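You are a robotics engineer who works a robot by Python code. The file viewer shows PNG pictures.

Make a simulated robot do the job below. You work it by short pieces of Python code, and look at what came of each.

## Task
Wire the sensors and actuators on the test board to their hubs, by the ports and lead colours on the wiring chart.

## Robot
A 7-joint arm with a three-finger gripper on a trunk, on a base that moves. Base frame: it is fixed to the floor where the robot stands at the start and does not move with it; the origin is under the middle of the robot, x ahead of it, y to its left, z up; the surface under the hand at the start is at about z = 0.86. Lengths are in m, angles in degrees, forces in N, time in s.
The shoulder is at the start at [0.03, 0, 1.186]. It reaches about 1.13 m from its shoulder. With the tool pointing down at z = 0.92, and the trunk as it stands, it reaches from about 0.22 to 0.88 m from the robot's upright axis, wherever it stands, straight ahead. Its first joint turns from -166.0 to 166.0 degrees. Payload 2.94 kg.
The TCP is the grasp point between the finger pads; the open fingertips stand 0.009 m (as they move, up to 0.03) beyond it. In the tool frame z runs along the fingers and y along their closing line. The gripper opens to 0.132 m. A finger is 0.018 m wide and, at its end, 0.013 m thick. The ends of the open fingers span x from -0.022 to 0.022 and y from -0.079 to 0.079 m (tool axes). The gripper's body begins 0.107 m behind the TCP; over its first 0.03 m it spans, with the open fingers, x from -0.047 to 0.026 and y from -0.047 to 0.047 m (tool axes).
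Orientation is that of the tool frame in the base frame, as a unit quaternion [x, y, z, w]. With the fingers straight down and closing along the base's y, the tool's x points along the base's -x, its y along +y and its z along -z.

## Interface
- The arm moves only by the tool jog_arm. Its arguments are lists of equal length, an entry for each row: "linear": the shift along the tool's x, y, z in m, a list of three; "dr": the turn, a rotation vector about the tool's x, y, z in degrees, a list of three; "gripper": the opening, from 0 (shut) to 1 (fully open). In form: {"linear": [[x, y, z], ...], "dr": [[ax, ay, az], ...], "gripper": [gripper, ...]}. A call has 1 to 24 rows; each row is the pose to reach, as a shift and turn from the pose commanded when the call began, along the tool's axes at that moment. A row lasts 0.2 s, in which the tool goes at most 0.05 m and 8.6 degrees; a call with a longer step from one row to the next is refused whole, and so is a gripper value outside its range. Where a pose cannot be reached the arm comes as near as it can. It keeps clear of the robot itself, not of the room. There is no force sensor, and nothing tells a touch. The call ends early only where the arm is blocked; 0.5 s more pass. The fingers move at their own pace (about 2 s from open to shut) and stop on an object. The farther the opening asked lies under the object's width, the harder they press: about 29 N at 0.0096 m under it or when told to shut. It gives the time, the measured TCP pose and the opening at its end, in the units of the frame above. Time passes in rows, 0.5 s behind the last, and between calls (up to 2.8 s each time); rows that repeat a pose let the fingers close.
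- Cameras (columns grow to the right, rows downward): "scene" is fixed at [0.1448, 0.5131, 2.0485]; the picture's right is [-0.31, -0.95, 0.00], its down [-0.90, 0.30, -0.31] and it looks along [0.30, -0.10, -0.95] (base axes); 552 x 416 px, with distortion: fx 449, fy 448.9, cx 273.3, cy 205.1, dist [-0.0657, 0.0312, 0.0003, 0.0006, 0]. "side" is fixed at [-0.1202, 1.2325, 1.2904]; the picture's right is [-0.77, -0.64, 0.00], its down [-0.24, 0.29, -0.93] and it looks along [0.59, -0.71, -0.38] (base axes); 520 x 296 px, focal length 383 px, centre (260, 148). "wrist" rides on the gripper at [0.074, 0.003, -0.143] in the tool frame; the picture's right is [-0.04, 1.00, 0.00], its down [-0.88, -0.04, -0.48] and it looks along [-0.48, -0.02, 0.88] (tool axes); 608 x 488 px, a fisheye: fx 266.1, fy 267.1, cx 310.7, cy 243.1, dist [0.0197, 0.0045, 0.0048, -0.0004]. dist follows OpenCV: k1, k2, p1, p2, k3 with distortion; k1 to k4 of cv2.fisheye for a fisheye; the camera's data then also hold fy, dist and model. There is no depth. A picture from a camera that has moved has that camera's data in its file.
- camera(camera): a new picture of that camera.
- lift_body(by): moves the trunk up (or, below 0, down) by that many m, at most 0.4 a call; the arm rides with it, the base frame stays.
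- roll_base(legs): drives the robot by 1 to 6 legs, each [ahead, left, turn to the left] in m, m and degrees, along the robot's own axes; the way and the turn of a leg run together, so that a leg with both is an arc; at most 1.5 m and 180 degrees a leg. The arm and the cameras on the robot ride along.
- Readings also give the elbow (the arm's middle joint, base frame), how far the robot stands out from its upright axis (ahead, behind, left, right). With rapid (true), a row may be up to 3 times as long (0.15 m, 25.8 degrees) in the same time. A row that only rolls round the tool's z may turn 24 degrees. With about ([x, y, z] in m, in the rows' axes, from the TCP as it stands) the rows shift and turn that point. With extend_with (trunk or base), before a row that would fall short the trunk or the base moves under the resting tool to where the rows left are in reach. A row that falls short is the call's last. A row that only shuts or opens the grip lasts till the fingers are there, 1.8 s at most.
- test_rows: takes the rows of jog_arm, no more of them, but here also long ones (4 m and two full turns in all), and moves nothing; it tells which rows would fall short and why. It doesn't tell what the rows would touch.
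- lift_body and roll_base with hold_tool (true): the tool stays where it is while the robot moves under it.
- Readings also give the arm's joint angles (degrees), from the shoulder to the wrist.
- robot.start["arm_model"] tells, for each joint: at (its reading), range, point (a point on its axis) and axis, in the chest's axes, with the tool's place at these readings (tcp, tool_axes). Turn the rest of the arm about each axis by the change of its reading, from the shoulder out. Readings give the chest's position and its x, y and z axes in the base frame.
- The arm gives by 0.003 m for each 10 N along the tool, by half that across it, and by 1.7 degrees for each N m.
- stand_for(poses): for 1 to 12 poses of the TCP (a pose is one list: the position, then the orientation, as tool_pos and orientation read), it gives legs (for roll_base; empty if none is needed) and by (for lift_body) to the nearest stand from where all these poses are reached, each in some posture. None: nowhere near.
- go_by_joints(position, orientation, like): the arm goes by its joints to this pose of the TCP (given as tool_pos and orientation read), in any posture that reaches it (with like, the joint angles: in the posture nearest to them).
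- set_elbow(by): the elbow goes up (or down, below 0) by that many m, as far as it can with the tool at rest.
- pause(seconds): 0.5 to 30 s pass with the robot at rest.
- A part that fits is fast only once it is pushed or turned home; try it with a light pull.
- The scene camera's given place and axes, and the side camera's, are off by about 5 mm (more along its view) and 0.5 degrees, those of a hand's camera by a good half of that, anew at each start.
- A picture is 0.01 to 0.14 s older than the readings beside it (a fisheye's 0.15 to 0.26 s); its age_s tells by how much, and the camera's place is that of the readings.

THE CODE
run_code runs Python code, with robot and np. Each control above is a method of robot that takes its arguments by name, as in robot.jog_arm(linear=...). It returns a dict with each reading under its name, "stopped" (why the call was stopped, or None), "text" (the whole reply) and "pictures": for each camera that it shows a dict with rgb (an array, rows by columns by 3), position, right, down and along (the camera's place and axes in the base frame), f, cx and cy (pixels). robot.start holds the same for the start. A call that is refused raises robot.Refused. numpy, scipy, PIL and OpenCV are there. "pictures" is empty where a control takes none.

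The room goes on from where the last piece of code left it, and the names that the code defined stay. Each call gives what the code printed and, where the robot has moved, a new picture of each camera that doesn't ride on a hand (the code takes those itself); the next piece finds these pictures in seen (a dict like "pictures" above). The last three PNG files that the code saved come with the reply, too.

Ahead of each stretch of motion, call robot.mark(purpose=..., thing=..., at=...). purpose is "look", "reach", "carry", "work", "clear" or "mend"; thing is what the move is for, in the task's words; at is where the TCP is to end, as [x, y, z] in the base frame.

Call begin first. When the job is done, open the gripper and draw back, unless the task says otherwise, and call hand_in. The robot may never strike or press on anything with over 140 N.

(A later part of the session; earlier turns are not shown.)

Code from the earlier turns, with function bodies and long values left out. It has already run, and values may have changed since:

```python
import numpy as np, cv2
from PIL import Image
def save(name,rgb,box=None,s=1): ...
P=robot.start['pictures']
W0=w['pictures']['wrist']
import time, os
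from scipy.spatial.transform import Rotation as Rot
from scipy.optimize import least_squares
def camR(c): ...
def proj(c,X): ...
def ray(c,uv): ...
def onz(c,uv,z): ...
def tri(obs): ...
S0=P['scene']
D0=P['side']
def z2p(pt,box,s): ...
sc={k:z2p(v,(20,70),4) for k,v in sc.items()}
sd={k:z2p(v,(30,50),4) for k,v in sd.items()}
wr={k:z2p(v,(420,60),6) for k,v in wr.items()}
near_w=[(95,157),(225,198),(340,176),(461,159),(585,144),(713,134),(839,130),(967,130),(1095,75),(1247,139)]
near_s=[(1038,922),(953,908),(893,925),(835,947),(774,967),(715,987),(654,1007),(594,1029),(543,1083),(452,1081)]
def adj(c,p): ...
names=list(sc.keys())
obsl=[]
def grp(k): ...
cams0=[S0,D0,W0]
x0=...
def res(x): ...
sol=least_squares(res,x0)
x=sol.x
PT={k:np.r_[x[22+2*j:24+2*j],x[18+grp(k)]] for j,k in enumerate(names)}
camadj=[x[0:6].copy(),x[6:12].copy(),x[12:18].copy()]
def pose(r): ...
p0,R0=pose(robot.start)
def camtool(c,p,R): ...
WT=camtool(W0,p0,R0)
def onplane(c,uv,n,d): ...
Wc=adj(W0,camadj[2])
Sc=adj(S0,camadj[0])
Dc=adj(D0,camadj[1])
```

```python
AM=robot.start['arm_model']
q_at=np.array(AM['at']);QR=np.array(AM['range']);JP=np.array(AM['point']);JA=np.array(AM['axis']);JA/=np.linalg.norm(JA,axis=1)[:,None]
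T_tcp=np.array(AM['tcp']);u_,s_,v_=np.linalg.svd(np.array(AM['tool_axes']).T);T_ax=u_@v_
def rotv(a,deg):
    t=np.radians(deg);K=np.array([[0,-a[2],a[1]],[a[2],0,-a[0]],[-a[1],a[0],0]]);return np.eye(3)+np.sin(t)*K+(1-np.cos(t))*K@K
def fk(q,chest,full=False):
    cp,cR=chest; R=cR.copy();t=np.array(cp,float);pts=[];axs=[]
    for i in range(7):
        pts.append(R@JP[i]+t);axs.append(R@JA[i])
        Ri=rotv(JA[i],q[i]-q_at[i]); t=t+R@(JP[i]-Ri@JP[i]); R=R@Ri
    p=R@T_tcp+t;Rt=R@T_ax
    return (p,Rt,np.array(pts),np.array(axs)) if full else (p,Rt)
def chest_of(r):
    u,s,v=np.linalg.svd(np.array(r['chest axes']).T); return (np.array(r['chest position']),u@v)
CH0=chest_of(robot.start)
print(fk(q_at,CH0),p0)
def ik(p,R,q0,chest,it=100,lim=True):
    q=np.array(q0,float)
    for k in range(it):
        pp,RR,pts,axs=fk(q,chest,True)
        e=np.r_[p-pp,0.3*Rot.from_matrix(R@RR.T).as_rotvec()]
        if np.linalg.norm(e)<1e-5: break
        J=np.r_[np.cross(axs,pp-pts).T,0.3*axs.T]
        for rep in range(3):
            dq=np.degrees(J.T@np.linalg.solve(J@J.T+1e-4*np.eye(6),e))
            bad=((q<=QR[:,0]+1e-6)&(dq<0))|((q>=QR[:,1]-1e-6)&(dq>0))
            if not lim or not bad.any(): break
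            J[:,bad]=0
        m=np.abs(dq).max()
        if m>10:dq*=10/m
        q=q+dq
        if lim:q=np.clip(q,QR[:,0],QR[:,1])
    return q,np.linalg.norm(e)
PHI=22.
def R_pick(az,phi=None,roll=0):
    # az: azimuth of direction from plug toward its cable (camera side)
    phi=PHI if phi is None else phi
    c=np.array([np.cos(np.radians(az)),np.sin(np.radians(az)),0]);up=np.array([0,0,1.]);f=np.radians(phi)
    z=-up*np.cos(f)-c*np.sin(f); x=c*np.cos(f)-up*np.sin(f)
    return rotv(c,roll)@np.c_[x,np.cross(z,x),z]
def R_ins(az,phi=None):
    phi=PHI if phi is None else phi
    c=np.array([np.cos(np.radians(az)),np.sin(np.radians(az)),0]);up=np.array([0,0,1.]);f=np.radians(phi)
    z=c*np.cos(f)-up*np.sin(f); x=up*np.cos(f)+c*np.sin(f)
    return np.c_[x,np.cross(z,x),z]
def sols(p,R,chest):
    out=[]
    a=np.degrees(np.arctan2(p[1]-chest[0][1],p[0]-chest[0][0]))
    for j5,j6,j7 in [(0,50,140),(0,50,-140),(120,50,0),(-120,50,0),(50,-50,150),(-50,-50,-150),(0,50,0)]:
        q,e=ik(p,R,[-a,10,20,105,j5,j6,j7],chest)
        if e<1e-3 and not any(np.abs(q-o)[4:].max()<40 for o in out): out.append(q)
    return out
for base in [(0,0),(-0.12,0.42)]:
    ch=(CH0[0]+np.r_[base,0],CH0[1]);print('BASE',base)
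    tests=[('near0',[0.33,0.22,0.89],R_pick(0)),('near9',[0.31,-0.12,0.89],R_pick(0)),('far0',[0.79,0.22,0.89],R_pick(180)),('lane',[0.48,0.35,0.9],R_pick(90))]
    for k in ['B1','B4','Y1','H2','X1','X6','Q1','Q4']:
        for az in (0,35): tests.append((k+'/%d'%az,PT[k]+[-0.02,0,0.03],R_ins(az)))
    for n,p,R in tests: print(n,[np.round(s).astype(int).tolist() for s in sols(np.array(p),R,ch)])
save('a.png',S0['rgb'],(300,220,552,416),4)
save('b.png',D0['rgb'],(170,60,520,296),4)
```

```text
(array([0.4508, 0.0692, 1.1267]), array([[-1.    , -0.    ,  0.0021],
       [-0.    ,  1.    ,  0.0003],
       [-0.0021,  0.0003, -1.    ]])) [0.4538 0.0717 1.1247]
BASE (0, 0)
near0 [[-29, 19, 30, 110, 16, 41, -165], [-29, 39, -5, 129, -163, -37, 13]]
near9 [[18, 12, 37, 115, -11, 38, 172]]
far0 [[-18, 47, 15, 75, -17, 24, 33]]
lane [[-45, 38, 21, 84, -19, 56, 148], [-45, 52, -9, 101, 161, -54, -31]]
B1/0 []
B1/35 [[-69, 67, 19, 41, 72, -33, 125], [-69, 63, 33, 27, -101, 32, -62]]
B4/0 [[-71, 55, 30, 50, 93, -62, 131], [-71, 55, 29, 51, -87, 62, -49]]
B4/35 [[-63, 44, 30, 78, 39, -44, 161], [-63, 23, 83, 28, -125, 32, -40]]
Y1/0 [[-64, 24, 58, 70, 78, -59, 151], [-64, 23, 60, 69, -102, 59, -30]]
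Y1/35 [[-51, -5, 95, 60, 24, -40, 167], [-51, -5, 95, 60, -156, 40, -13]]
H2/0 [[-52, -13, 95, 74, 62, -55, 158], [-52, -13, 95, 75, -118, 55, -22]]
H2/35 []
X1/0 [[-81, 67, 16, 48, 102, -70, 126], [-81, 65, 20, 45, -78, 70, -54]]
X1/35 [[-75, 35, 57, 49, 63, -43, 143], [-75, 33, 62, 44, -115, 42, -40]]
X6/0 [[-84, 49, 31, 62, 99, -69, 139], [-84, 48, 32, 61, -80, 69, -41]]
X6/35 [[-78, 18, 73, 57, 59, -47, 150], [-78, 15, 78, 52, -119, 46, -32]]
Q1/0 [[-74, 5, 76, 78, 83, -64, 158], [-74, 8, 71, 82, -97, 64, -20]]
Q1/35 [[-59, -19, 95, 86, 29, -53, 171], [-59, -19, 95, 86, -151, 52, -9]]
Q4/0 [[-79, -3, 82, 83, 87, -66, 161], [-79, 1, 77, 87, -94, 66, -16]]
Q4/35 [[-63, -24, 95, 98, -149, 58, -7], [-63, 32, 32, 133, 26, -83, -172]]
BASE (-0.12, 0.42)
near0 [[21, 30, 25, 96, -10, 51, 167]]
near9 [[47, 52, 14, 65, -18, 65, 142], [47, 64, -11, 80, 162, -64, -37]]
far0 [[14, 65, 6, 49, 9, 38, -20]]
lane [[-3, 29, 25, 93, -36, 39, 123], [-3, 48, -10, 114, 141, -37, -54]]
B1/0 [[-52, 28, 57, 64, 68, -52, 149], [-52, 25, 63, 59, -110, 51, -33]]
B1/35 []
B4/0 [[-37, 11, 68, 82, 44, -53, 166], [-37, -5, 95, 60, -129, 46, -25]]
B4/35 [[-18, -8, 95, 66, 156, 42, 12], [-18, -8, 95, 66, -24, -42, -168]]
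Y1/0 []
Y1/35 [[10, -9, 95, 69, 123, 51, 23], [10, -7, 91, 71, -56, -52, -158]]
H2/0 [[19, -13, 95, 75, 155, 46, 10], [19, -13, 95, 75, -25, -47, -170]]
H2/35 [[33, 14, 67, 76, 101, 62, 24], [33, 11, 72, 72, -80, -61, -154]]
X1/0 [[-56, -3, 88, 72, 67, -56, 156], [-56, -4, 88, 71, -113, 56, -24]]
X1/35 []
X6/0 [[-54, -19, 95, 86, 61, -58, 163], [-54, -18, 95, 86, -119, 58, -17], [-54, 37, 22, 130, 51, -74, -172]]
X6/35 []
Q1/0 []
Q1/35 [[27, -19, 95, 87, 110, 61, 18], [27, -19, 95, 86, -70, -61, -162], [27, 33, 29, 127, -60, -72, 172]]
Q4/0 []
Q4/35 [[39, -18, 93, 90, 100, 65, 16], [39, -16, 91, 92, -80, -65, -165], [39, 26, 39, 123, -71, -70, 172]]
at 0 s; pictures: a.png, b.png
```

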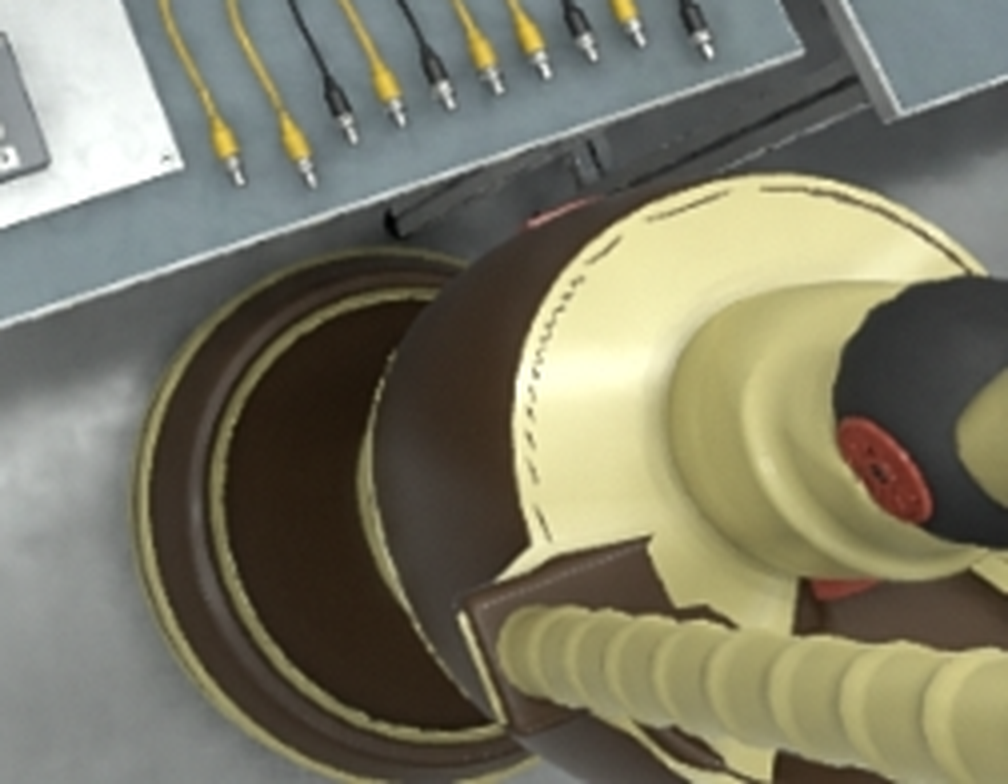

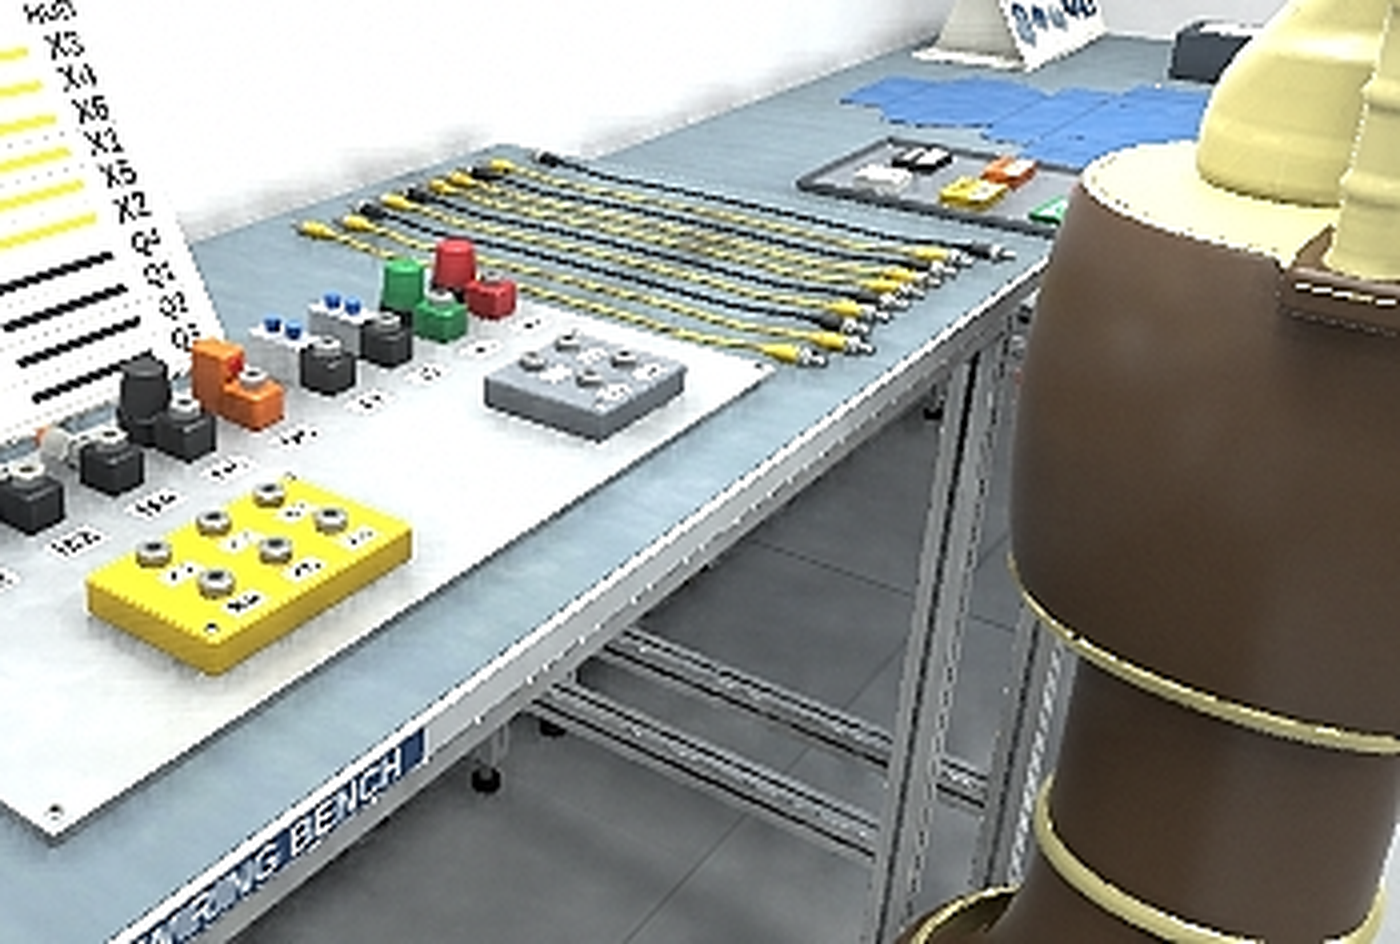

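```python
from scipy.spatial.transform import Slerp
from scipy.interpolate import CubicSpline
import pickle
ZT=0.861
far_s=[(141,289),(214,295),(269,246),(327,235),(382,217),(438,205),(492,190),(544,176),(599,159),(699,165)]
far_w=[(776,642),(741,632),(699,650),(666,651),(631,652),(598,653),(564,653),(531,653),(499,653),(445,636)]
FAR=[]
for a,b in zip(far_s,far_w):
    A=onz(Sc,z2p(a,(270,50),5),0.869)[0];B=onz(Wc,z2p(b,(0,0),2),0.869)[0];print(A,B);FAR.append((A+B)/2)
class St: pass
st=St(); st.r=robot.start; st.pc,st.Rc=pose(robot.start); st.g=1.0
LOG=[];SHOTS=[]
def rows_from(poses,grips,pc=None,Rc=None):
    pc=st.pc if pc is None else pc;Rc=st.Rc if Rc is None else Rc
    lin=[(Rc.T@(p-pc)).tolist() for p,R in poses]
    dr=[np.degrees(Rot.from_matrix(Rc.T@R).as_rotvec()).tolist() for p,R in poses]
    return dict(linear=lin,dr=dr,gripper=[float(np.clip(g,0,1)) for g in grips])
def angd(A,B): return np.degrees(Rot.from_matrix(A.T@B).magnitude())
def smooth_path(way,vmax=0.04,amax=7.5,ease=True,start=None,nmin=1):
    # way: list of (p,R); corner-rounded path, sampled at even pace with eased ends
    way=[(st.pc,st.Rc) if start is None else start]+list(way)
    d=[max(np.linalg.norm(b[0]-a[0])/vmax,angd(a[1],b[1])/amax,1e-3) for a,b in zip(way[:-1],way[1:])]
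    s=np.r_[0,np.cumsum(d)];N=400;ss=np.linspace(0,s[-1],N)
    Pp=np.array([np.interp(ss,s,[w_[0][i] for w_ in way]) for i in range(3)]).T
    Q=Slerp(s,Rot.from_matrix([w_[1] for w_ in way]))(ss).as_quat()
    for i in range(1,N):
        if Q[i]@Q[i-1]<0:Q[i]*=-1
    if len(way)>2:
        from scipy.ndimage import gaussian_filter1d
        sg=min(0.8,min(d)/3)/s[-1]*N
        if sg>0.5:
            def sm(A):
                B=np.r_[2*A[0]-A[:0:-1],A,2*A[-1]-A[-2::-1]];return gaussian_filter1d(B,sg,axis=0)[N-1:2*N-1]
            Pp=sm(Pp);Q=sm(Q);Q/=np.linalg.norm(Q,axis=1)[:,None]
    n=max(nmin,int(np.ceil(s[-1]+(1.0 if ease and s[-1]>2 else 0))))
    if ease and n>=4:
        v=np.ones(n);v[0]=.55;v[-1]=.45;t=np.cumsum(v)/v.sum()
    else:t=np.arange(1,n+1)/n
    out=[]
    for tt in t:
        f=tt*(N-1);i=min(int(f),N-2);a=f-i
        out.append((Pp[i]*(1-a)+Pp[i+1]*a,Rot.from_quat(Q[i]*(1-a)+Q[i+1]*a).as_matrix()))
    out[-1]=way[-1]
    return out
def run(poses,g=None,quiet=False,resync=False):
    if g is None:g=st.g
    gs=list(g) if hasattr(g,'__len__') else [g]*len(poses)
    nc=int(np.ceil(len(poses)/24));per=int(np.ceil(len(poses)/nc))
    for i in range(0,len(poses),per):
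        ps=poses[i:i+per]
        r=robot.jog_arm(**rows_from(ps,gs[i:i+per]))
        st.r=r;st.pc,st.Rc=ps[-1];st.g=gs[i:i+per][-1]
        p,R=pose(r);ep=(p-st.pc)*1000;er=np.degrees(Rot.from_matrix(R@st.Rc.T).as_rotvec())
        LOG.append((st.pc,st.Rc,{k:v for k,v in r.items() if k!='pictures'}))
        if not quiet: print('t',r['clock'],'p',p,'err mm',np.round(ep,1),'deg',np.round(er,2),'w',r['width'],'q',r['joint angles'],'chest z',r['chest position'][2])
        if r['stopped']:
            print('STOPPED',r['text']);st.pc,st.Rc=p,R;return r
    if resync: st.pc,st.Rc=pose(r)
    return r
def test(poses,start=None):
    k=max(1,int(np.ceil(len(poses)/24)));ps=poses[::-1][::k][::-1]
    return robot.test_rows(**rows_from(ps,[st.g]*len(ps)))['text']
def shot(cam='wrist'):
    c=robot.camera(camera=cam)['pictures'][cam]
    c=dict(c);c['r']={k:v for k,v in st.r.items() if k!='pictures'};c['name']=cam;SHOTS.append(c);return c
ZTIP=0.029
def pick_pose(face,az,phi=20,roll=7,uF2=0.039,depth=0.0085):
    # face: centre of the nut's front face; depth: how far the lowest finger corner goes past the plug axis
    R=R_pick(az,phi,0)
    c=np.array([np.cos(np.radians(az)),np.sin(np.radians(az)),0])
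    corner=face+c*uF2-np.array([0,0,depth])
    p=corner-R@np.array([0.022,0,ZTIP])
    Rr=rotv(c,roll)
    if (Rr@R)[2,1]*roll<0: Rr=Rr.T
    return face+Rr@(p-face),Rr@R
face=FAR[0]+[0.018,0,0]
pg,Rg=pick_pose(face,180)
pre=pg+np.array([-0.005,0,0.06])
print(pg,Rg)
path=smooth_path([(pre,Rg)]);print(len(path));print(test(path))
```

```text
[0.7922 0.2218 0.869 ] [0.7888 0.2208 0.869 ]
[0.7749 0.1815 0.869 ] [0.7696 0.1802 0.869 ]
[0.7967 0.1383 0.869 ] [0.7926 0.1368 0.869 ]
[0.7932 0.1021 0.869 ] [0.7914 0.1015 0.869 ]
[0.7949 0.0656 0.869 ] [0.7908 0.0644 0.869 ]
[0.7925 0.0298 0.869 ] [0.7909 0.0294 0.869 ]
[ 0.7925 -0.0058  0.869 ] [ 0.79  -0.007  0.869]
[ 0.7922 -0.0403  0.869 ] [ 0.7898 -0.0428  0.869 ]
[ 0.7933 -0.0777  0.869 ] [ 0.7902 -0.0785  0.869 ]
[ 0.7708 -0.1354  0.869 ] [ 0.7656 -0.1348  0.869 ]
[0.7803 0.2181 0.8951] [[-0.9397  0.      0.342 ]
 [ 0.0417  0.9925  0.1145]
 [-0.3395  0.1219 -0.9327]]
11
every row is in reach
at 0 s; pictures: scene, side
```

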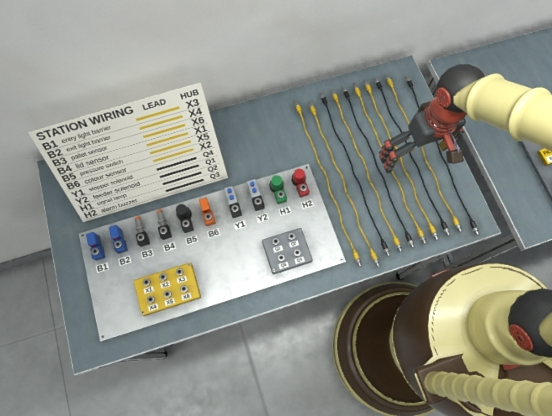

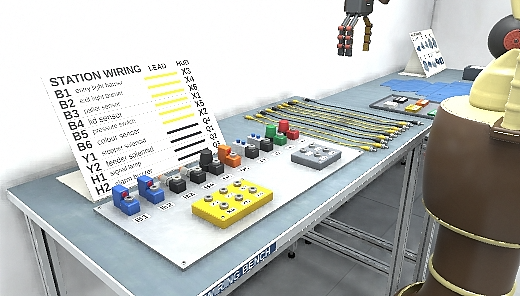

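```python
robot.mark(purpose='reach',thing='yellow lead, first plug',at=pg.tolist())
r=run(path,g=0.024/0.132)
c1=shot()
p,R=pose(r);ct=camtool(c1,p,R);print(ct['position'],camR(ct).T)
save('a.png',c1['rgb'],None,2)
save('b.png',c1['rgb'],(230,130,400,300),7)
```

```text
t 3.5 p [0.7741 0.2161 0.9556] err mm [-1.2 -2.   0.5] deg [ 0.11  0.04 -0.03] w 0.0242 q [-15.8, 34.9, 21.7, 75.6, 2.3, 26.3, 15.2] chest z 1.1846
[ 0.0745  0.0019 -0.1445] [[-0.0426  0.9991  0.0013]
 [-0.8788 -0.0369 -0.4757]
 [-0.4752 -0.0214  0.8796]]
at 3 s; pictures: scene, side, a.png, b.png
```

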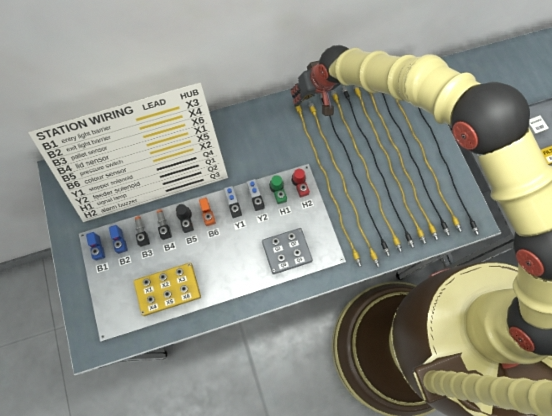

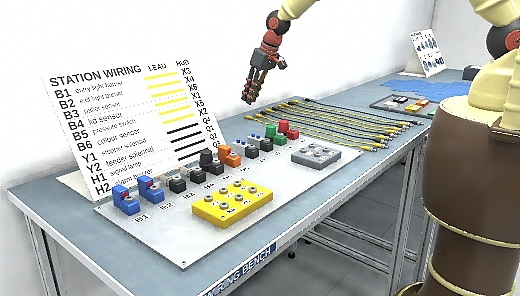

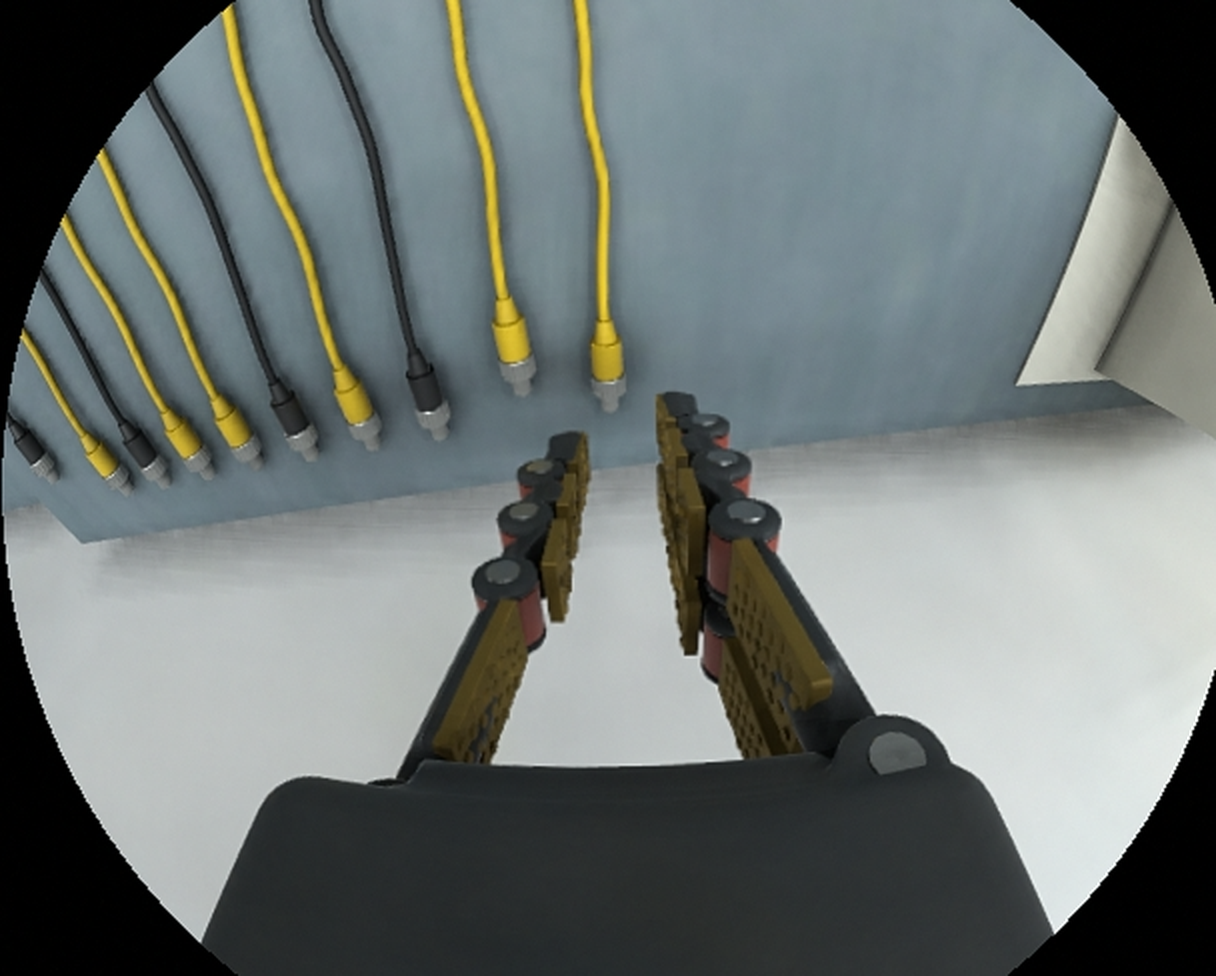

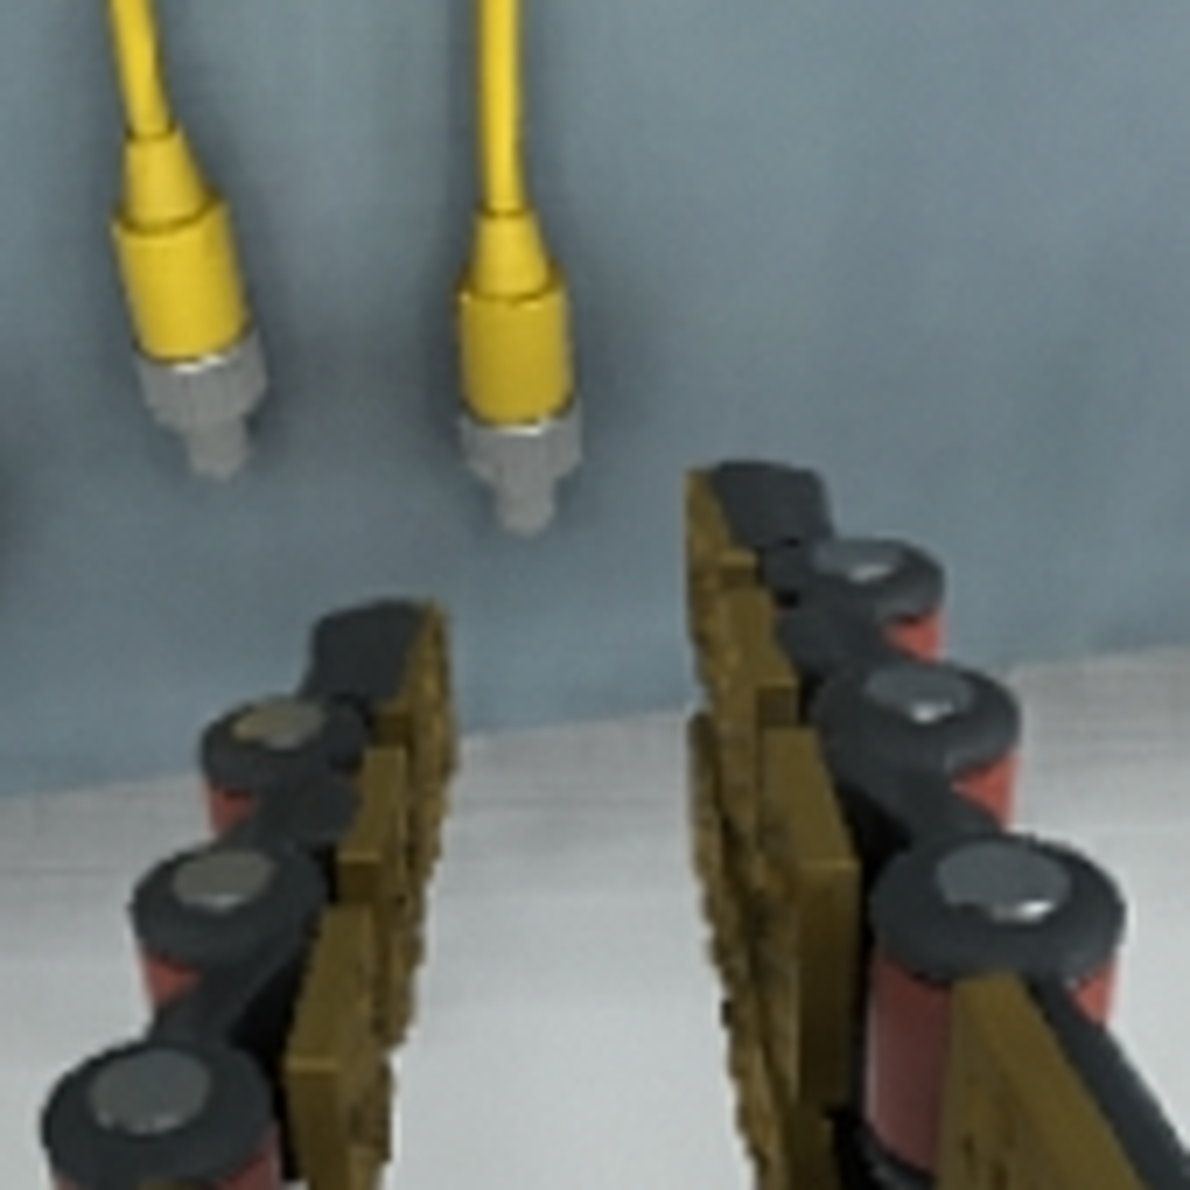

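```python
WN=dict(WT); 
ct1=camtool(c1,*pose(c1['r']))
WN['position']=np.array([0.0743,0.0027,-0.1432])
Rm=Rot.from_matrix([camR(WT),camR(ct1)]).mean().as_matrix();WN['right'],WN['down'],WN['along']=Rm.T
WN.pop('rgb')
A=lambda p:z2p(p,(100,210),5);B=lambda p:z2p(p,(380,190),5);C=lambda p:z2p(p,(230,130),7)
def fing_model(x):
    cam=adj(WN,x[:6]);zt,e,d,l1,l2,l3,L,yb,zb,ins=x[6:16];o=[]
    wo=0.0661;wc=0.0121;z0=0.009
    h=0.009-ins
    for uv,X in [(A((551,112)),(h,-wo,z0-ins)),(A((579,224)),(-h,-wo,z0-ins)),(A((511,329)),(-h,-wo,z0-L)),(A((472,205)),(h,-wo,z0-L)),
      (B((178,78)),(0.013+h,wo,z0-ins)),(B((162,205)),(0.013-h,wo,z0-ins)),(B((233,293)),(0.013-h,wo,z0-L)),(B((262,160)),(0.013+h,wo,z0-L)),
      (B((154,263)),(-0.013+h,wo,z0-ins)),(B((137,372)),(-0.013-h,wo,z0-ins)),(B((200,472)),(-0.013-h,wo,z0-L)),(B((226,358)),(-0.013+h,wo,z0-L)),
      (C((444,603)),(h,-wc,zt-ins)),(C((688,471)),(0.013+h,wc,zt-ins)),(C((692,714)),(-0.013+h,wc,zt-ins)),(C((722,560)),(0.013+h,wc,zt-L)),(C((412,708)),(h,-wc,zt-L))]:
        o.append((proj(cam,X)[0]-uv)/0.7)
    for uvs,xs,sy,w_,z in [([B((365,162)),B((490,272)),B((648,423))],0.022,1,wo,z0),([A((377,218)),A((272,346)),A((143,515))],0.009,-1,wo,z0),
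                     ([C((857,559)),C((920,689)),C((1002,880))],0.022,1,wc,zt),([C((278,721)),C((222,877)),C((150,1088))],0.009,-1,wc,zt)]:
        for uv,l in zip(uvs,(l1,l2,l3)): o.append((proj(cam,(xs+e,sy*(w_+d),z-l))[0]-uv)/0.3)
    o.append((proj(cam,(0.022+e+0.003,yb,zb))[0]-B((345,935)))/3)
    o=list(np.concatenate(o))
    o.append((np.hypot(wo+d-yb,z0-l3-zb)-np.hypot(wc+d-yb,zt-l3-zb))/0.0005)
    return np.r_[o,x[:3]/0.003,np.degrees(x[3:6])/0.35,(ins-0.0004)/0.0003]
s=least_squares(fing_model,np.r_[np.zeros(6),0.029,0.001,0.011,0.027,0.052,0.077,0.026,0.03,-0.107,0.0004],x_scale=0.001)
print(np.round(s.fun,1));xf=s.x
cov=np.linalg.inv(s.jac.T@s.jac);sdv=np.sqrt(np.diag(cov))
print('dpos',xf[:3],sdv[:3],'drot',np.degrees(xf[3:6]),np.degrees(sdv[3:6]))
print('zt,e,d,l1,l2,l3,L,yb,zb,ins',xf[6:],sdv[6:])
zt,e,d,l1,l2,l3,L,yb,zb,ins=xf[6:16];LL=np.hypot(0.0661+d-yb,0.009-l3-zb)
for w_ in (0.132,0.06,0.04,0.03,0.024,0.02,0.012,0): print(w_,zb+np.sqrt(LL**2-(w_/2+d-yb)**2)+l3)
```

```text
[-0.5  0.3 -1.2  0.5  0.3  0.4  1.7  0.7  0.1 -0.3  0.5 -1.4  0.8  0.  -1.1 -1.2  0.4 -0.1  0.6 -0.3 -0.   1.9 -0.8  1.1  0.1 -0.1 -0.3 -0.9 -0.2 -0.4 -3.6
 -0.6  3.1  0.4  0.4 -1.9 -0.8 -0.5 -1.1  1.5  0.2 -1.4 -0.6 -0.2 -1.5  0.4  4.3 -0.   0.6  0.8 -2.3 -1.1 -2.4  1.1  0.3  0.3  3.   0.5  0.3  0.   0.3  0.3
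  0.1  0.4 -0.1  2.9 -0.2  0.5]
dpos [0.001  0.0003 0.0011] [0.0004 0.0003 0.0005] drot [-0.0457  1.0114 -0.0605] [0.0814 0.1359 0.0642]
zt,e,d,l1,l2,l3,L,yb,zb,ins [ 0.0303 -0.0011  0.0136  0.0262  0.0532  0.0797  0.0259  0.0324 -0.1112  0.0006] [0.0002 0.0002 0.0001 0.0005 0.0005 0.0004 0.0004 0.0006 0.0009 0.0001]
0.132 0.009116691856388331
0.06 0.02978223378008782
0.04 0.030789315795098485
0.03 0.030686160264327904
0.024 0.03043055786307515
0.02 0.030178486833620642
0.012 0.02947457053813398
0 0.02789981114125533
at 3 s; pictures: none, as the robot has not moved
```

```python
from scipy.ndimage import gaussian_filter, distance_transform_edt
DIM=dict(pin=0.011,rp=0.003,nut=0.009,rn=0.00775,body=0.027,rb=0.00675,rc0=0.005,rc1=0.003,cone=0.038,rcab=0.0023)
def segs(D,cab=0.006):
    return [(-D['pin'],-D['pin']+0.0012,D['rp']-0.0012,D['rp'],3),(-D['pin']+0.0012,0,D['rp'],D['rp'],3),(0,D['nut'],D['rn'],D['rn'],2),(D['nut'],D['body'],D['rb'],D['rb'],1),(D['body'],D['cone'],D['rc0'],D['rc1'],1),(D['cone'],D['cone']+cab,D['rcab'],D['rcab'],1)]
def cast(o,Dr,face,ax,SG):
    # ax points from pin toward cable
    oo=o-face;ou=oo@ax;op=oo-ou*ax;du=Dr@ax;dp=Dr-du[:,None]*ax
    A0=(dp*dp).sum(1);B0=dp@op;C0=op@op
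    tb=np.full(len(Dr),np.inf);lab=np.zeros(len(Dr),int);N=np.zeros((len(Dr),3))
    for u0,u1,r0,r1,l in SG:
        k=(r1-r0)/(u1-u0);ro=r0+k*(ou-u0)
        a=A0-(k*du)**2;b=B0-k*du*ro;c=C0-ro*ro;disc=b*b-a*c
        t=(-b-np.sqrt(np.maximum(disc,0)))/a;u=ou+t*du
        m=(disc>0)&(u>=u0)&(u<=u1)&(t<tb)&(t>0)
        if m.any():
            n=op+t[m,None]*dp[m];n/=np.linalg.norm(n,axis=1)[:,None];n=n-k*ax;N[m]=n/np.sqrt(1+k*k);tb[m]=t[m];lab[m]=l
        for uu,rr,sg in((u0,r0,-1),(u1,r1,1)):
            if (ou-uu)*sg<=0: continue
            t=(uu-ou)/np.where(np.abs(du)<1e-9,1e-9,du);m=(A0*t*t+2*B0*t+C0<=rr*rr)&(t<tb)&(t>0)
            N[m]=sg*ax;tb[m]=t[m];lab[m]=l
    return lab,N,tb
class PF:
    def __init__(s,cam,rgb,face,ax,pad=5,ss=3,maskf=None,umax=0.040,sig=0.65):
        s.cam=cam;s.ss=ss;s.sig=sig
        uv=proj(cam,[face+ax*u for u in np.linspace(-0.011,umax,12)]);rp=0.008/np.linalg.norm(face+0.02*ax-cam['position'])*cam['f']
        x0,y0=np.maximum(np.floor(uv.min(0)-rp-pad-2),0).astype(int);x1,y1=np.minimum(np.ceil(uv.max(0)+rp+pad+2),[rgb.shape[1],rgb.shape[0]]).astype(int)
        s.box=(x0,y0,x1,y1);s.img=rgb[y0:y1,x0:x1].astype(float);s.h,s.w=s.img.shape[:2]
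        gx=x0+(np.arange(s.w*ss)+.5)/ss-.5;gy=y0+(np.arange(s.h*ss)+.5)/ss-.5
        G=np.stack(np.meshgrid(gx,gy),-1).reshape(-1,2);s.D=ray(cam,G)
        s.maskf=maskf;s.pad=pad;s.umax=umax;s.setmask(face,ax)
    def down(s,a): 
        a=a.reshape(s.h,s.ss,s.w,s.ss,-1).mean((1,3));return gaussian_filter(a,(s.sig,s.sig,0))
    def setmask(s,face,ax):
        lab,N,t=cast(s.cam['position'],s.D,face,ax,segs(DIM));m=s.down((lab>0).astype(float))[...,0]>.5
        s.dist=distance_transform_edt(~m);M=s.dist<=s.pad
        X,Y=np.meshgrid(np.arange(s.w)+s.box[0],np.arange(s.h)+s.box[1])
        e=proj(s.cam,[face+ax*s.umax,face]);d=e[0]-e[1];M&=((X-e[0,0])*d[0]+(Y-e[0,1])*d[1])<=0
        if s.maskf is not None:M&=s.maskf(X,Y)
        s.M=M;s.X=(X-X.mean())/s.w;s.Y=(Y-Y.mean())/s.h
    def basis(s,face,ax,D=None):
        lab,N,t=cast(s.cam['position'],s.D,face,ax,segs(D or DIM,0.012))
        v=s.cam['position']-face;v/=np.linalg.norm(v);e1=np.cross(ax,v);e1/=np.linalg.norm(e1);e2=np.cross(e1,ax)
        a=N@e1;b=N@e2;c=N@ax;Bs=[lab==0]
        Bs+=[(lab==1)*f for f in(1,a,b,c,c*c)]+[(lab==2)*f for f in(1,a,b,c)]+[(lab==3)*f for f in(1,a)]
        Bd=s.down(np.stack(Bs,-1).astype(float));bg=Bd[...,0]
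        sh=gaussian_filter(1-bg,4)
        return np.dstack([Bd,bg*s.X,bg*s.Y,bg*sh])
    def resid(s,face,ax,D=None):
        Bm=s.basis(face,ax,D)[s.M];y=s.img[s.M]
        co=np.linalg.solve(Bm.T@Bm+1e-3*np.eye(Bm.shape[1]),Bm.T@y);s.co=co
        return (Bm@co-y).ravel()
def gn(fun,x0,step,it=8,fs=15.,prior=None):
    x=np.array(x0,float);step=np.array(step,float);cost=lambda r:np.sum(np.log1p((r/fs)**2))
    def pc(x): return 0 if prior is None else np.sum(((x-prior[0])/prior[1])**2)*4
    r=fun(x);c=cost(r)+pc(x)
    for k in range(it):
        J=np.array([(fun(x+np.eye(len(x))[i]*step[i])-fun(x-np.eye(len(x))[i]*step[i]))/2 for i in range(len(x))]).T
        wt=1/(1+(r/fs)**2)/fs**2;H=J.T@(J*wt[:,None]);g=J.T@(wt*r)
        if prior is not None: H=H+np.diag(4*(step/prior[1])**2);g=g+4*step*(x-prior[0])/prior[1]**2
        d=-np.linalg.solve(H+1e-6*np.eye(len(x)),g);best=None
        for a in(2.5,1.5,1,.4):
            xn=x+a*d*step;rn=fun(xn);cn=cost(rn)+pc(xn)
            if cn<c and(best is None or cn<best[0]):best=(cn,xn,rn)
        if best is None:break
        c,x,r=best
    return x,np.sqrt(np.mean(r**2))
def axof(az,el=0): return np.array([np.cos(np.radians(az))*np.cos(np.radians(el)),np.sin(np.radians(az))*np.cos(np.radians(el)),np.sin(np.radians(el))])
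def basis2(ax):
    e1=np.cross(ax,[0.3,0.5,0.8]);e1/=np.linalg.norm(e1);return e1,np.cross(ax,e1)
def overlay(name,cam,rgb,box,s,plugs=(),pts=(),lines=(),gain=1.0):
    im=np.array(Image.fromarray(np.clip(rgb*float(gain),0,255).astype(np.uint8)).crop(box).resize((int((box[2]-box[0])*s),int((box[3]-box[1])*s)),Image.BICUBIC)).copy()
    T=lambda X:np.round(((proj(cam,X)-box[:2]+.5)*s-.5)*16).astype(np.int32)
    th=np.linspace(0,2*np.pi,48)
    for face,ax in plugs:
        e1,e2=basis2(ax)
        for u,r_ in[(-DIM['pin']+.0012,DIM['rp']),(0,DIM['rn']),(DIM['nut'],DIM['rn']),(DIM['body'],DIM['rb']),(DIM['cone'],DIM['rc1'])]:
            cv2.polylines(im,[T(face+ax*u+r_*(np.outer(np.cos(th),e1)+np.outer(np.sin(th),e2)))],False,(255,0,255),1,cv2.LINE_AA,4)
    for X in pts: cv2.circle(im,tuple(int(v) for v in T(X)[0]),40,(255,0,0),-1,cv2.LINE_AA,4)
    for Ln in lines: cv2.polylines(im,[T(Ln)],False,(0,255,0),1,cv2.LINE_AA,4)
    if name:Image.fromarray(im).save(name)
    return im
def place(ct,p,R):
    c=dict(ct);c['position']=p+R@ct['position'];c['right'],c['down'],c['along']=(R@camR(ct)).T;return c
cam1={k:v for k,v in c1.items() if k!='rgb'}
t0=time.time();fits=[]
for pt in [(524,455),(210,398)]:
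    f0=onz(cam1,C(pt),0.869)[0]
    pf=PF(cam1,c1['rgb'],f0,axof(180))
    x,e=gn(lambda x:pf.resid(np.r_[x[:2],0.869],axof(x[2],-1)),[f0[0],f0[1],180],[3e-4,3e-4,1])
    pf.setmask(np.r_[x[:2],0.869],axof(x[2]));print(x,e)
    keys=['pin','rp','nut','rn','body','rb','rc0','rc1','cone']
    x2,e=gn(lambda x:pf.resid(np.r_[x[:2],0.869],axof(x[2],-1),{**DIM,**dict(zip(keys,x[3:]))}),np.r_[x,[DIM[k] for k in keys]],[3e-4,3e-4,1]+[3e-4]*9)
    print(x2[:3],dict(zip(keys,np.round(x2[3:]*1000,2))),e,time.time()-t0);fits.append((np.r_[x[:2],0.869],axof(x[2],-1)))
overlay('a.png',cam1,c1['rgb'],(235,135,335,220),12,fits);
```

```text
[  0.8069   0.2192 180.3221] 10.091844421436589
[  0.8068   0.219  180.0012] {'pin': np.float64(12.74), 'rp': np.float64(3.72), 'nut': np.float64(9.97), 'rn': np.float64(8.78), 'body': np.float64(26.95), 'rb': np.float64(6.89), 'rc0': np.float64(4.77), 'rc1': np.float64(2.98), 'cone': np.float64(36.82)} 8.99698591879315 2.4117519855499268
[  0.7905   0.1794 180.7298] 8.96428641732951
[  0.791    0.1793 180.5624] {'pin': np.float64(13.11), 'rp': np.float64(3.95), 'nut': np.float64(9.97), 'rn': np.float64(8.14), 'body': np.float64(27.71), 'rb': np.float64(6.89), 'rc0': np.float64(4.92), 'rc1': np.float64(3.32), 'cone': np.float64(37.77)} 7.638641013797064 6.616015434265137
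at 3 s; pictures: a.png
```

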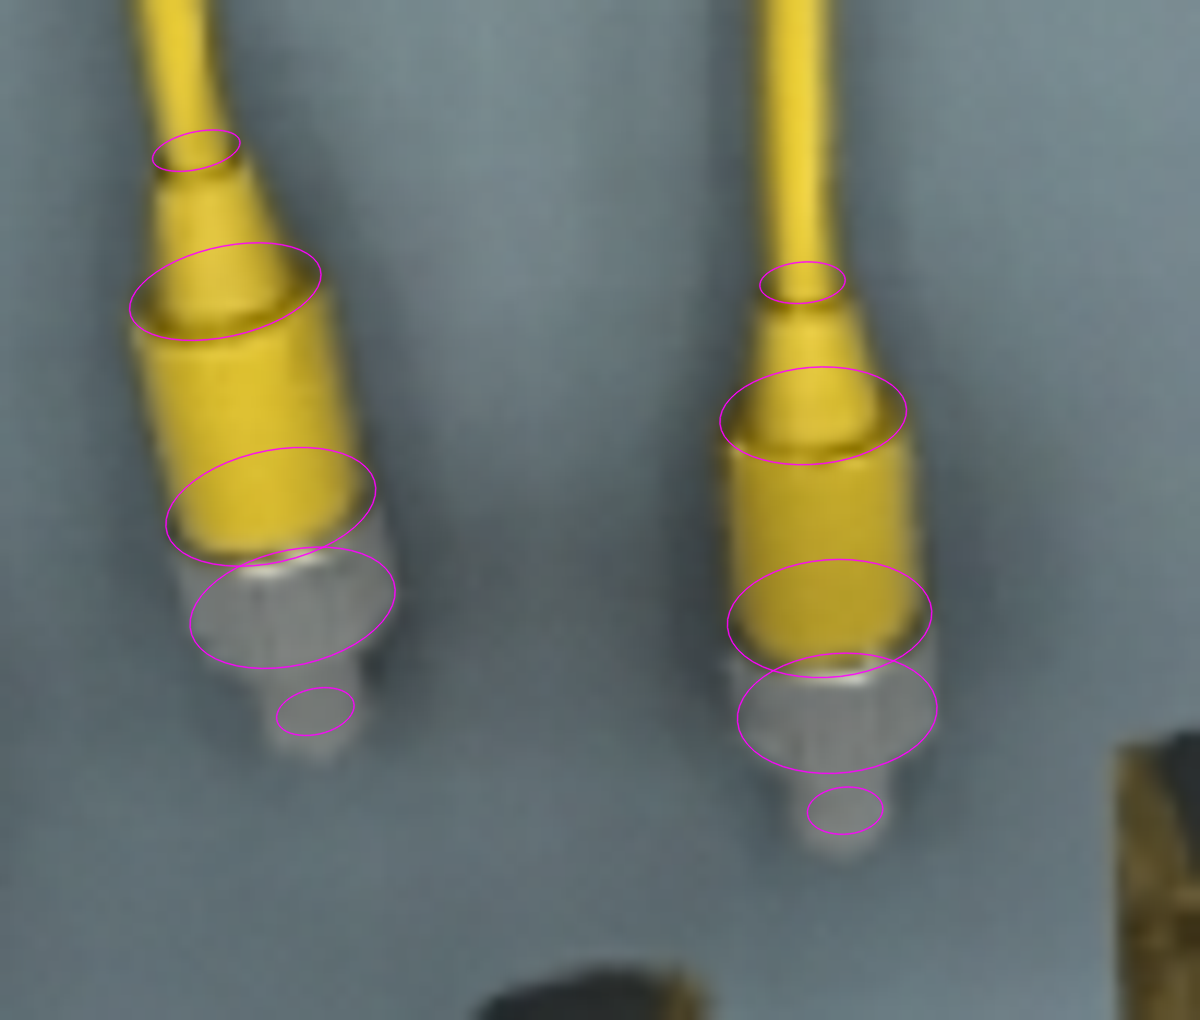

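```python
DIM.update(pin=0.013,rp=0.0036,nut=0.0097,rn=0.008,body=0.0275,rb=0.0069,rc0=.0048,rc1=.003,cone=0.0375)
def segs(D,cab=0.006):
    return [(-D['pin'],-D['pin']+0.002,D['rp']-0.0016,D['rp'],3),(-D['pin']+0.002,0,D['rp'],D['rp'],3),(0,D['nut'],D['rn'],D['rn'],2),(D['nut'],D['body'],D['rb'],D['rb'],1),(D['body'],D['cone'],D['rc0'],D['rc1'],1),(D['cone'],D['cone']+cab,D['rcab'],D['rcab'],1)]
def fit_flat(cam,rgb,f0,az,z=0.869,el=-1,maskf=None,pad=5,rep=2,sig=0.65):
    x=np.r_[f0[:2],az]
    for k in range(rep):
        pf=PF(cam,rgb,np.r_[x[:2],z],axof(x[2],el),maskf=maskf,pad=pad,sig=sig)
        sc_=np.linalg.norm(np.r_[x[:2],z]-cam['position'])/cam['f']*0.4
        x,e=gn(lambda x:pf.resid(np.r_[x[:2],z],axof(x[2],el)),x,[sc_,sc_,sc_/0.02*57])
    return x,e
cw0={k:v for k,v in W0.items() if k!='rgb'};cs0={k:v for k,v in Sc.items() if k!='rgb'}
FF=[]
for i in range(10):
    f0=FAR[i]+[0.017,-0.001,0]
    a,ea=fit_flat(cam1,c1['rgb'],f0,180);b,eb=fit_flat(cw0,W0['rgb'],f0,180,pad=3);c,ec=fit_flat(cs0,S0['rgb'],f0,180,pad=3)
    print(i,a,b,c,np.round([ea,eb,ec]));FF.append((a,b,c))
FF=np.array(FF)
for j in (1,2):
    print(np.polyfit(FF[:,j,1]-cam1['position'][1],FF[:,0,1]-cam1['position'][1],1),np.polyfit(FF[:,j,1]-0.22,FF[:,0,0]-FF[:,j,0],1))
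print(cam1['position'])
```

```text
0 [  0.8073   0.2191 180.078 ] [  0.8064   0.2213 180.8479] [  0.8077   0.222  180.4315] [9. 8. 6.]
1 [  0.7908   0.1794 180.6609] [  0.7899   0.1819 181.036 ] [  0.7907   0.1821 180.5531] [8. 6. 5.]
2 [  0.8102   0.135  178.6991] [  0.8092   0.1377 180.0487] [  0.8087   0.1392 182.3705] [10.  8.  5.]
3 [  0.81     0.0989 179.6681] [  0.8091   0.1017 179.5377] [  0.8104   0.1026 180.5314] [9. 8. 4.]
4 [  0.8101   0.0635 179.4744] [  0.8083   0.0649 178.0536] [  0.8099   0.0671 180.6915] [10.  7.  6.]
5 [  0.8101   0.0268 180.2322] [  0.8087   0.0293 179.688 ] [  0.8108   0.0297 179.1112] [10.  8.  5.]
6 [  0.8101  -0.0094 179.9746] [  0.8091  -0.0065 179.473 ] [  0.8101  -0.0061 179.6235] [11.  7.  5.]
7 [  0.8101  -0.0436 181.1137] [  0.8086  -0.0422 179.4423] [  0.8101  -0.0408 180.9128] [14.  9.  6.]
8 [  0.8104  -0.0809 180.8505] [  0.8089  -0.0788 178.8308] [  0.8087  -0.0768 181.0037] [11.  6.  5.]
9 [  0.7871  -0.1368 179.7881] [  0.7856  -0.1364 177.9697] [  0.7852  -0.1352 178.6648] [17.  6.  6.]
[ 0.9961 -0.0027] [-0.002   0.0009]
[ 0.9981 -0.0035] [-0.004  -0.0003]
[0.6547 0.2044 1.0654]
at 3 s; pictures: none, as the robot has not moved
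```

```python
def fm2(x):
    r=fing_model(x); r[34:60]*=0.3
    return np.r_[r,np.degrees(x[3:6])/0.15,(x[6]-0.030)/0.0004]
s=least_squares(fm2,xf,x_scale=0.001);x=s.x;print(np.round(s.fun,1))
print(x[:3],np.degrees(x[3:6]),x[6:])
CT=adj(WN,x[:6]);print(CT['position'])
def rel(cam,X): return camR(cam).T@(np.array(X)-cam['position'])
face=np.r_[FF[0,0,:2],0.8686];ax=axof(FF[0,0,2])
ft=CT['position']+camR(CT)@rel(cam1,face);at=camR(CT)@camR(cam1).T@ax
print('plug in tool',ft,at)
for nm,(p,R) in [('cmd',(st.pc,st.Rc)),('meas',pose(st.r))]: print(nm,p+R@ft,R@at)
```

```text
[-0.9  0.1 -1.4  0.3  0.7  0.3  1.8  0.8  0.6 -0.2  0.8 -1.4  0.6  0.4 -1.  -0.7  0.6 -0.3  0.6 -0.6 -0.5  1.6 -1.1  1.1 -0.  -0.4 -0.1 -1.2 -0.1 -0.6 -3.4
 -0.3  3.   0.6  0.8 -0.8 -0.  -0.1 -0.8  0.9 -0.5 -0.7 -0.2 -0.3  0.2  0.   1.4 -0.5  0.2  0.2 -0.9  0.2 -0.9 -0.1  0.1 -0.   1.1  0.4  0.2  0.   0.   1.
  0.1  0.9 -0.1  0.5 -0.2  0.4 -0.2  1.1 -0.5 -0.8]
[0.0031 0.0003 0.0026] [-0.0248  0.161  -0.0801] [ 0.0297 -0.0002  0.0134  0.0266  0.053   0.0791  0.0254  0.0332 -0.1101  0.0005]
[ 0.0774  0.003  -0.1406]
plug in tool [ 0.0022 -0.0062  0.097 ] [ 0.9386 -0.0023 -0.3451]
cmd [0.8064 0.2231 0.8631] [-1.     -0.0027  0.003 ]
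meas [0.8052 0.2213 0.8636] [-1.     -0.0023  0.0037]
at 3 s; pictures: none, as the robot has not moved
```

```python
NF=[]
for i in range(10):
    f0=PT['n%d'%(9-i)]+[0.012,0,0]
    b,eb=fit_flat(cw0,W0['rgb'],f0,0,pad=3);c,ec=fit_flat(cs0,S0['rgb'],f0,0,pad=3);print(i,b,c);NF.append((b,c))
NF=np.array(NF)
def tool_from_cam(c):
    R=camR(c)@camR(WN).T; return c['position']-R@WN['position'],R
def pose_est(c):
    p1,R1=pose(c['r']);p2,R2=tool_from_cam(c);return (p1+p2)/2,Rot.from_matrix([R1,R2]).mean().as_matrix()
W0=dict(W0);W0['r']={k:v for k,v in robot.start.items() if k!='pictures'}
# observations: (point name, camera key, uv, sigma)
OBS=[]
for k,ci,uv in obsl:
    if k[0]!='n': OBS.append((k,['scene','side','w0'][ci],uv,0.35 if k[0]!='c' else 0.8))
mid=lambda x:np.r_[x[:2],0.869]+axof(x[2],-1)*0.015
for i in range(10):
    OBS+=[('pf%d'%i,'w1',proj(cam1,mid(FF[i,0]))[0],0.3),('pf%d'%i,'w0',proj(cw0,mid(FF[i,1]))[0],0.3),('pf%d'%i,'scene',proj(cs0,mid(FF[i,2]))[0],0.3)]
    OBS+=[('pn%d'%i,'w0',proj(cw0,mid(NF[i,0]))[0],0.3),('pn%d'%i,'scene',proj(cs0,mid(NF[i,1]))[0],0.3)]
WP={'w0':pose_est(W0),'w1':pose_est(c1)}
def grp(k): return {'B':0,'Y':0,'H':0,'X':1,'Q':1,'c':2,'p':3}[k[0]]
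XF0=x.copy()
def BA(verbose=True):
    global CT,Sc,Dc,PT,ZP,WCAM,XF0,BAx
    nm=sorted({o[0] for o in OBS});wk=list(WP)
    init=[]
    for k in nm:
        o=[o for o in OBS if o[0]==k and o[1]=='scene'][0];init+=list(onz(Sc,o[2],[.897,.895,.863,.866][grp(k)])[0,:2])
    nw=len(wk);o0=16+12+4;o1=o0+6*nw
    x0=np.r_[XF0,np.zeros(12),[.897,.895,.863,.866],np.zeros(6*nw),init]
    bycam={}
    for o in OBS: bycam.setdefault(o[1],[]).append(o)
    bycam={k:(np.array([nm.index(o[0]) for o in v]),np.array([o[2] for o in v]),np.array([o[3] for o in v])) for k,v in bycam.items()}
    G=np.array([grp(k) for k in nm]);S00={k:v for k,v in S0.items() if k!='rgb'};D00={k:v for k,v in D0.items() if k!='rgb'}
    def cams(x):
        ct=adj(WN,x[:6]);cs={'scene':adj(S00,x[16:22]),'side':adj(D00,x[22:28])}
        for j,k in enumerate(wk):
            d=x[o0+6*j:o0+6*j+6];cs[k]=place(ct,WP[k][0]+d[:3],Rot.from_rotvec(d[3:]).as_matrix()@WP[k][1])
        return ct,cs
    def res(x):
        ct,cs=cams(x);X=np.c_[x[o1:].reshape(-1,2),x[28:32][G]];r=[]
        for k,(idx,uv,sg) in bycam.items(): r.append(((proj(cs[k],X[idx])-uv)/sg[:,None]).ravel())
        f=fing_model(x[:16]);f[34:60]*=0.3;r.append(f);r.append([(x[6]-0.030)/0.0004])
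        for a in(16,22):r+=[x[a:a+3]/.005,np.degrees(x[a+3:a+6])/.5]
        d=x[o0:o1].reshape(-1,6);r+=[(d[:,:3]/0.0007).ravel(),(np.degrees(d[:,3:])/0.1).ravel()]
        return np.concatenate(r)
    s=least_squares(res,x0,x_scale=0.001,loss='soft_l1',f_scale=2);x=s.x;sdv=np.sqrt(np.diag(np.linalg.inv(s.jac.T@s.jac)))
    CT,WCAM=cams(x);Sc,Dc=WCAM['scene'],WCAM['side'];XF0=x[:16].copy();BAx=x
    PT={k:np.r_[x[o1+2*j:o1+2*j+2],x[28+G[j]]] for j,k in enumerate(nm)};ZP=x[31]
    if verbose:
        print('rms',np.sqrt(np.mean(s.fun**2)),'mount',x[:3]*1e3,sdv[:3]*1e3,np.degrees(x[3:6]),np.degrees(sdv[3:6]),'ztip',x[6])
        for a in(16,22):print(x[a:a+3]*1e3,np.degrees(x[a+3:a+6]))
        print('z',x[28:32],sdv[28:32])
        for j,k in enumerate(wk):print(k,x[o0+6*j:o0+6*j+3]*1e3,np.degrees(x[o0+6*j+3:o0+6*j+6]))
BA()
cw=WCAM['w1'];x_,e=fit_flat(cw,c1['rgb'],PT['pf0']+[0.015,0,0],180,z=ZP);face=np.r_[x_[:2],ZP];ax=axof(x_[2])
ft=CT['position']+camR(CT)@rel(cw,face);print(x_,ZP,'in tool',ft,'cmd',st.pc+st.Rc@ft)
```

```text
0 [0.2997 0.2196 0.5641] [0.2997 0.2195 2.0747]
1 [0.2836 0.1737 2.4097] [0.285  0.1735 4.7765]
2 [0.302  0.1362 2.0197] [0.3005 0.1372 1.5194]
3 [0.3024 0.1005 1.7714] [0.3023 0.1    3.2461]
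4 [ 0.3006  0.066  -0.3665] [0.3008 0.066  0.8344]
5 [ 0.3025  0.031  -1.5593] [ 0.3024  0.0317 -1.2942]
6 [ 0.3024 -0.0045 -2.4338] [ 0.3028 -0.0045 -0.6835]
7 [ 0.3012 -0.0406 -1.7144] [ 0.3006 -0.0409 -1.5581]
8 [ 0.3026 -0.0765 -0.4302] [ 0.3033 -0.0763 -1.1995]
9 [ 0.28   -0.1177 -4.1957] [ 0.2782 -0.119  -3.6714]
rms 0.5677975085357206 mount [2.9454 0.7781 2.2954] [0.4026 0.3355 0.5174] [0.1058 0.2378 0.035 ] [0.0959 0.1457 0.091 ] ztip 0.029787279056276383
[-0.9933  4.2421 -4.1461] [-0.4824 -0.2535  0.0327]
[-1.83   -0.819   0.7805] [-0.296   0.0484  0.1231]
z [0.8981 0.8963 0.8643 0.8641] [0.0013 0.0013 0.0018 0.0012]
w0 [ 0.2744 -0.6171  0.1259] [ 0.0129 -0.0682 -0.0558]
w1 [-0.2172  0.5404 -0.0657] [-0.0258  0.0142 -0.0341]
[  0.8049   0.221  179.9444] 0.8640758630919207 in tool [ 0.002  -0.0064  0.0971] cmd [0.8066 0.223  0.863 ]
at 3 s; pictures: none, as the robot has not moved
```

```python
ZTIP=0.0298
fc=st.pc+st.Rc@ft
pg,Rg=pick_pose(fc,180,depth=0.0092)
print(pg)
path=smooth_path([(pg-Rg[:,2]*0.0+np.array([0,0.003,0.025]),Rg),(pg,Rg)],vmax=0.02)
r=run(path)
c2=shot()
exp=(Rg.T@(fc-pg),Rg.T@axof(180,-1));print(exp)
overlay('a.png',CT,c2['rgb'],(265,150,365,250),11,[exp]);
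```

```text
[0.7781 0.2198 0.8892]
t 4.8 p [0.7767 0.218  0.8928] err mm [-1.4 -1.8  3.6] deg [ 0.33 -0.08  0.01] w 0.0242 q [-15.8, 39.9, 23.6, 73.4, 3.2, 21.6, 14.3] chest z 1.1848
(array([-0.0178,  0.    ,  0.0345]), array([ 0.9455, -0.0021, -0.3257]))
at 5 s; pictures: scene, side, a.png
```

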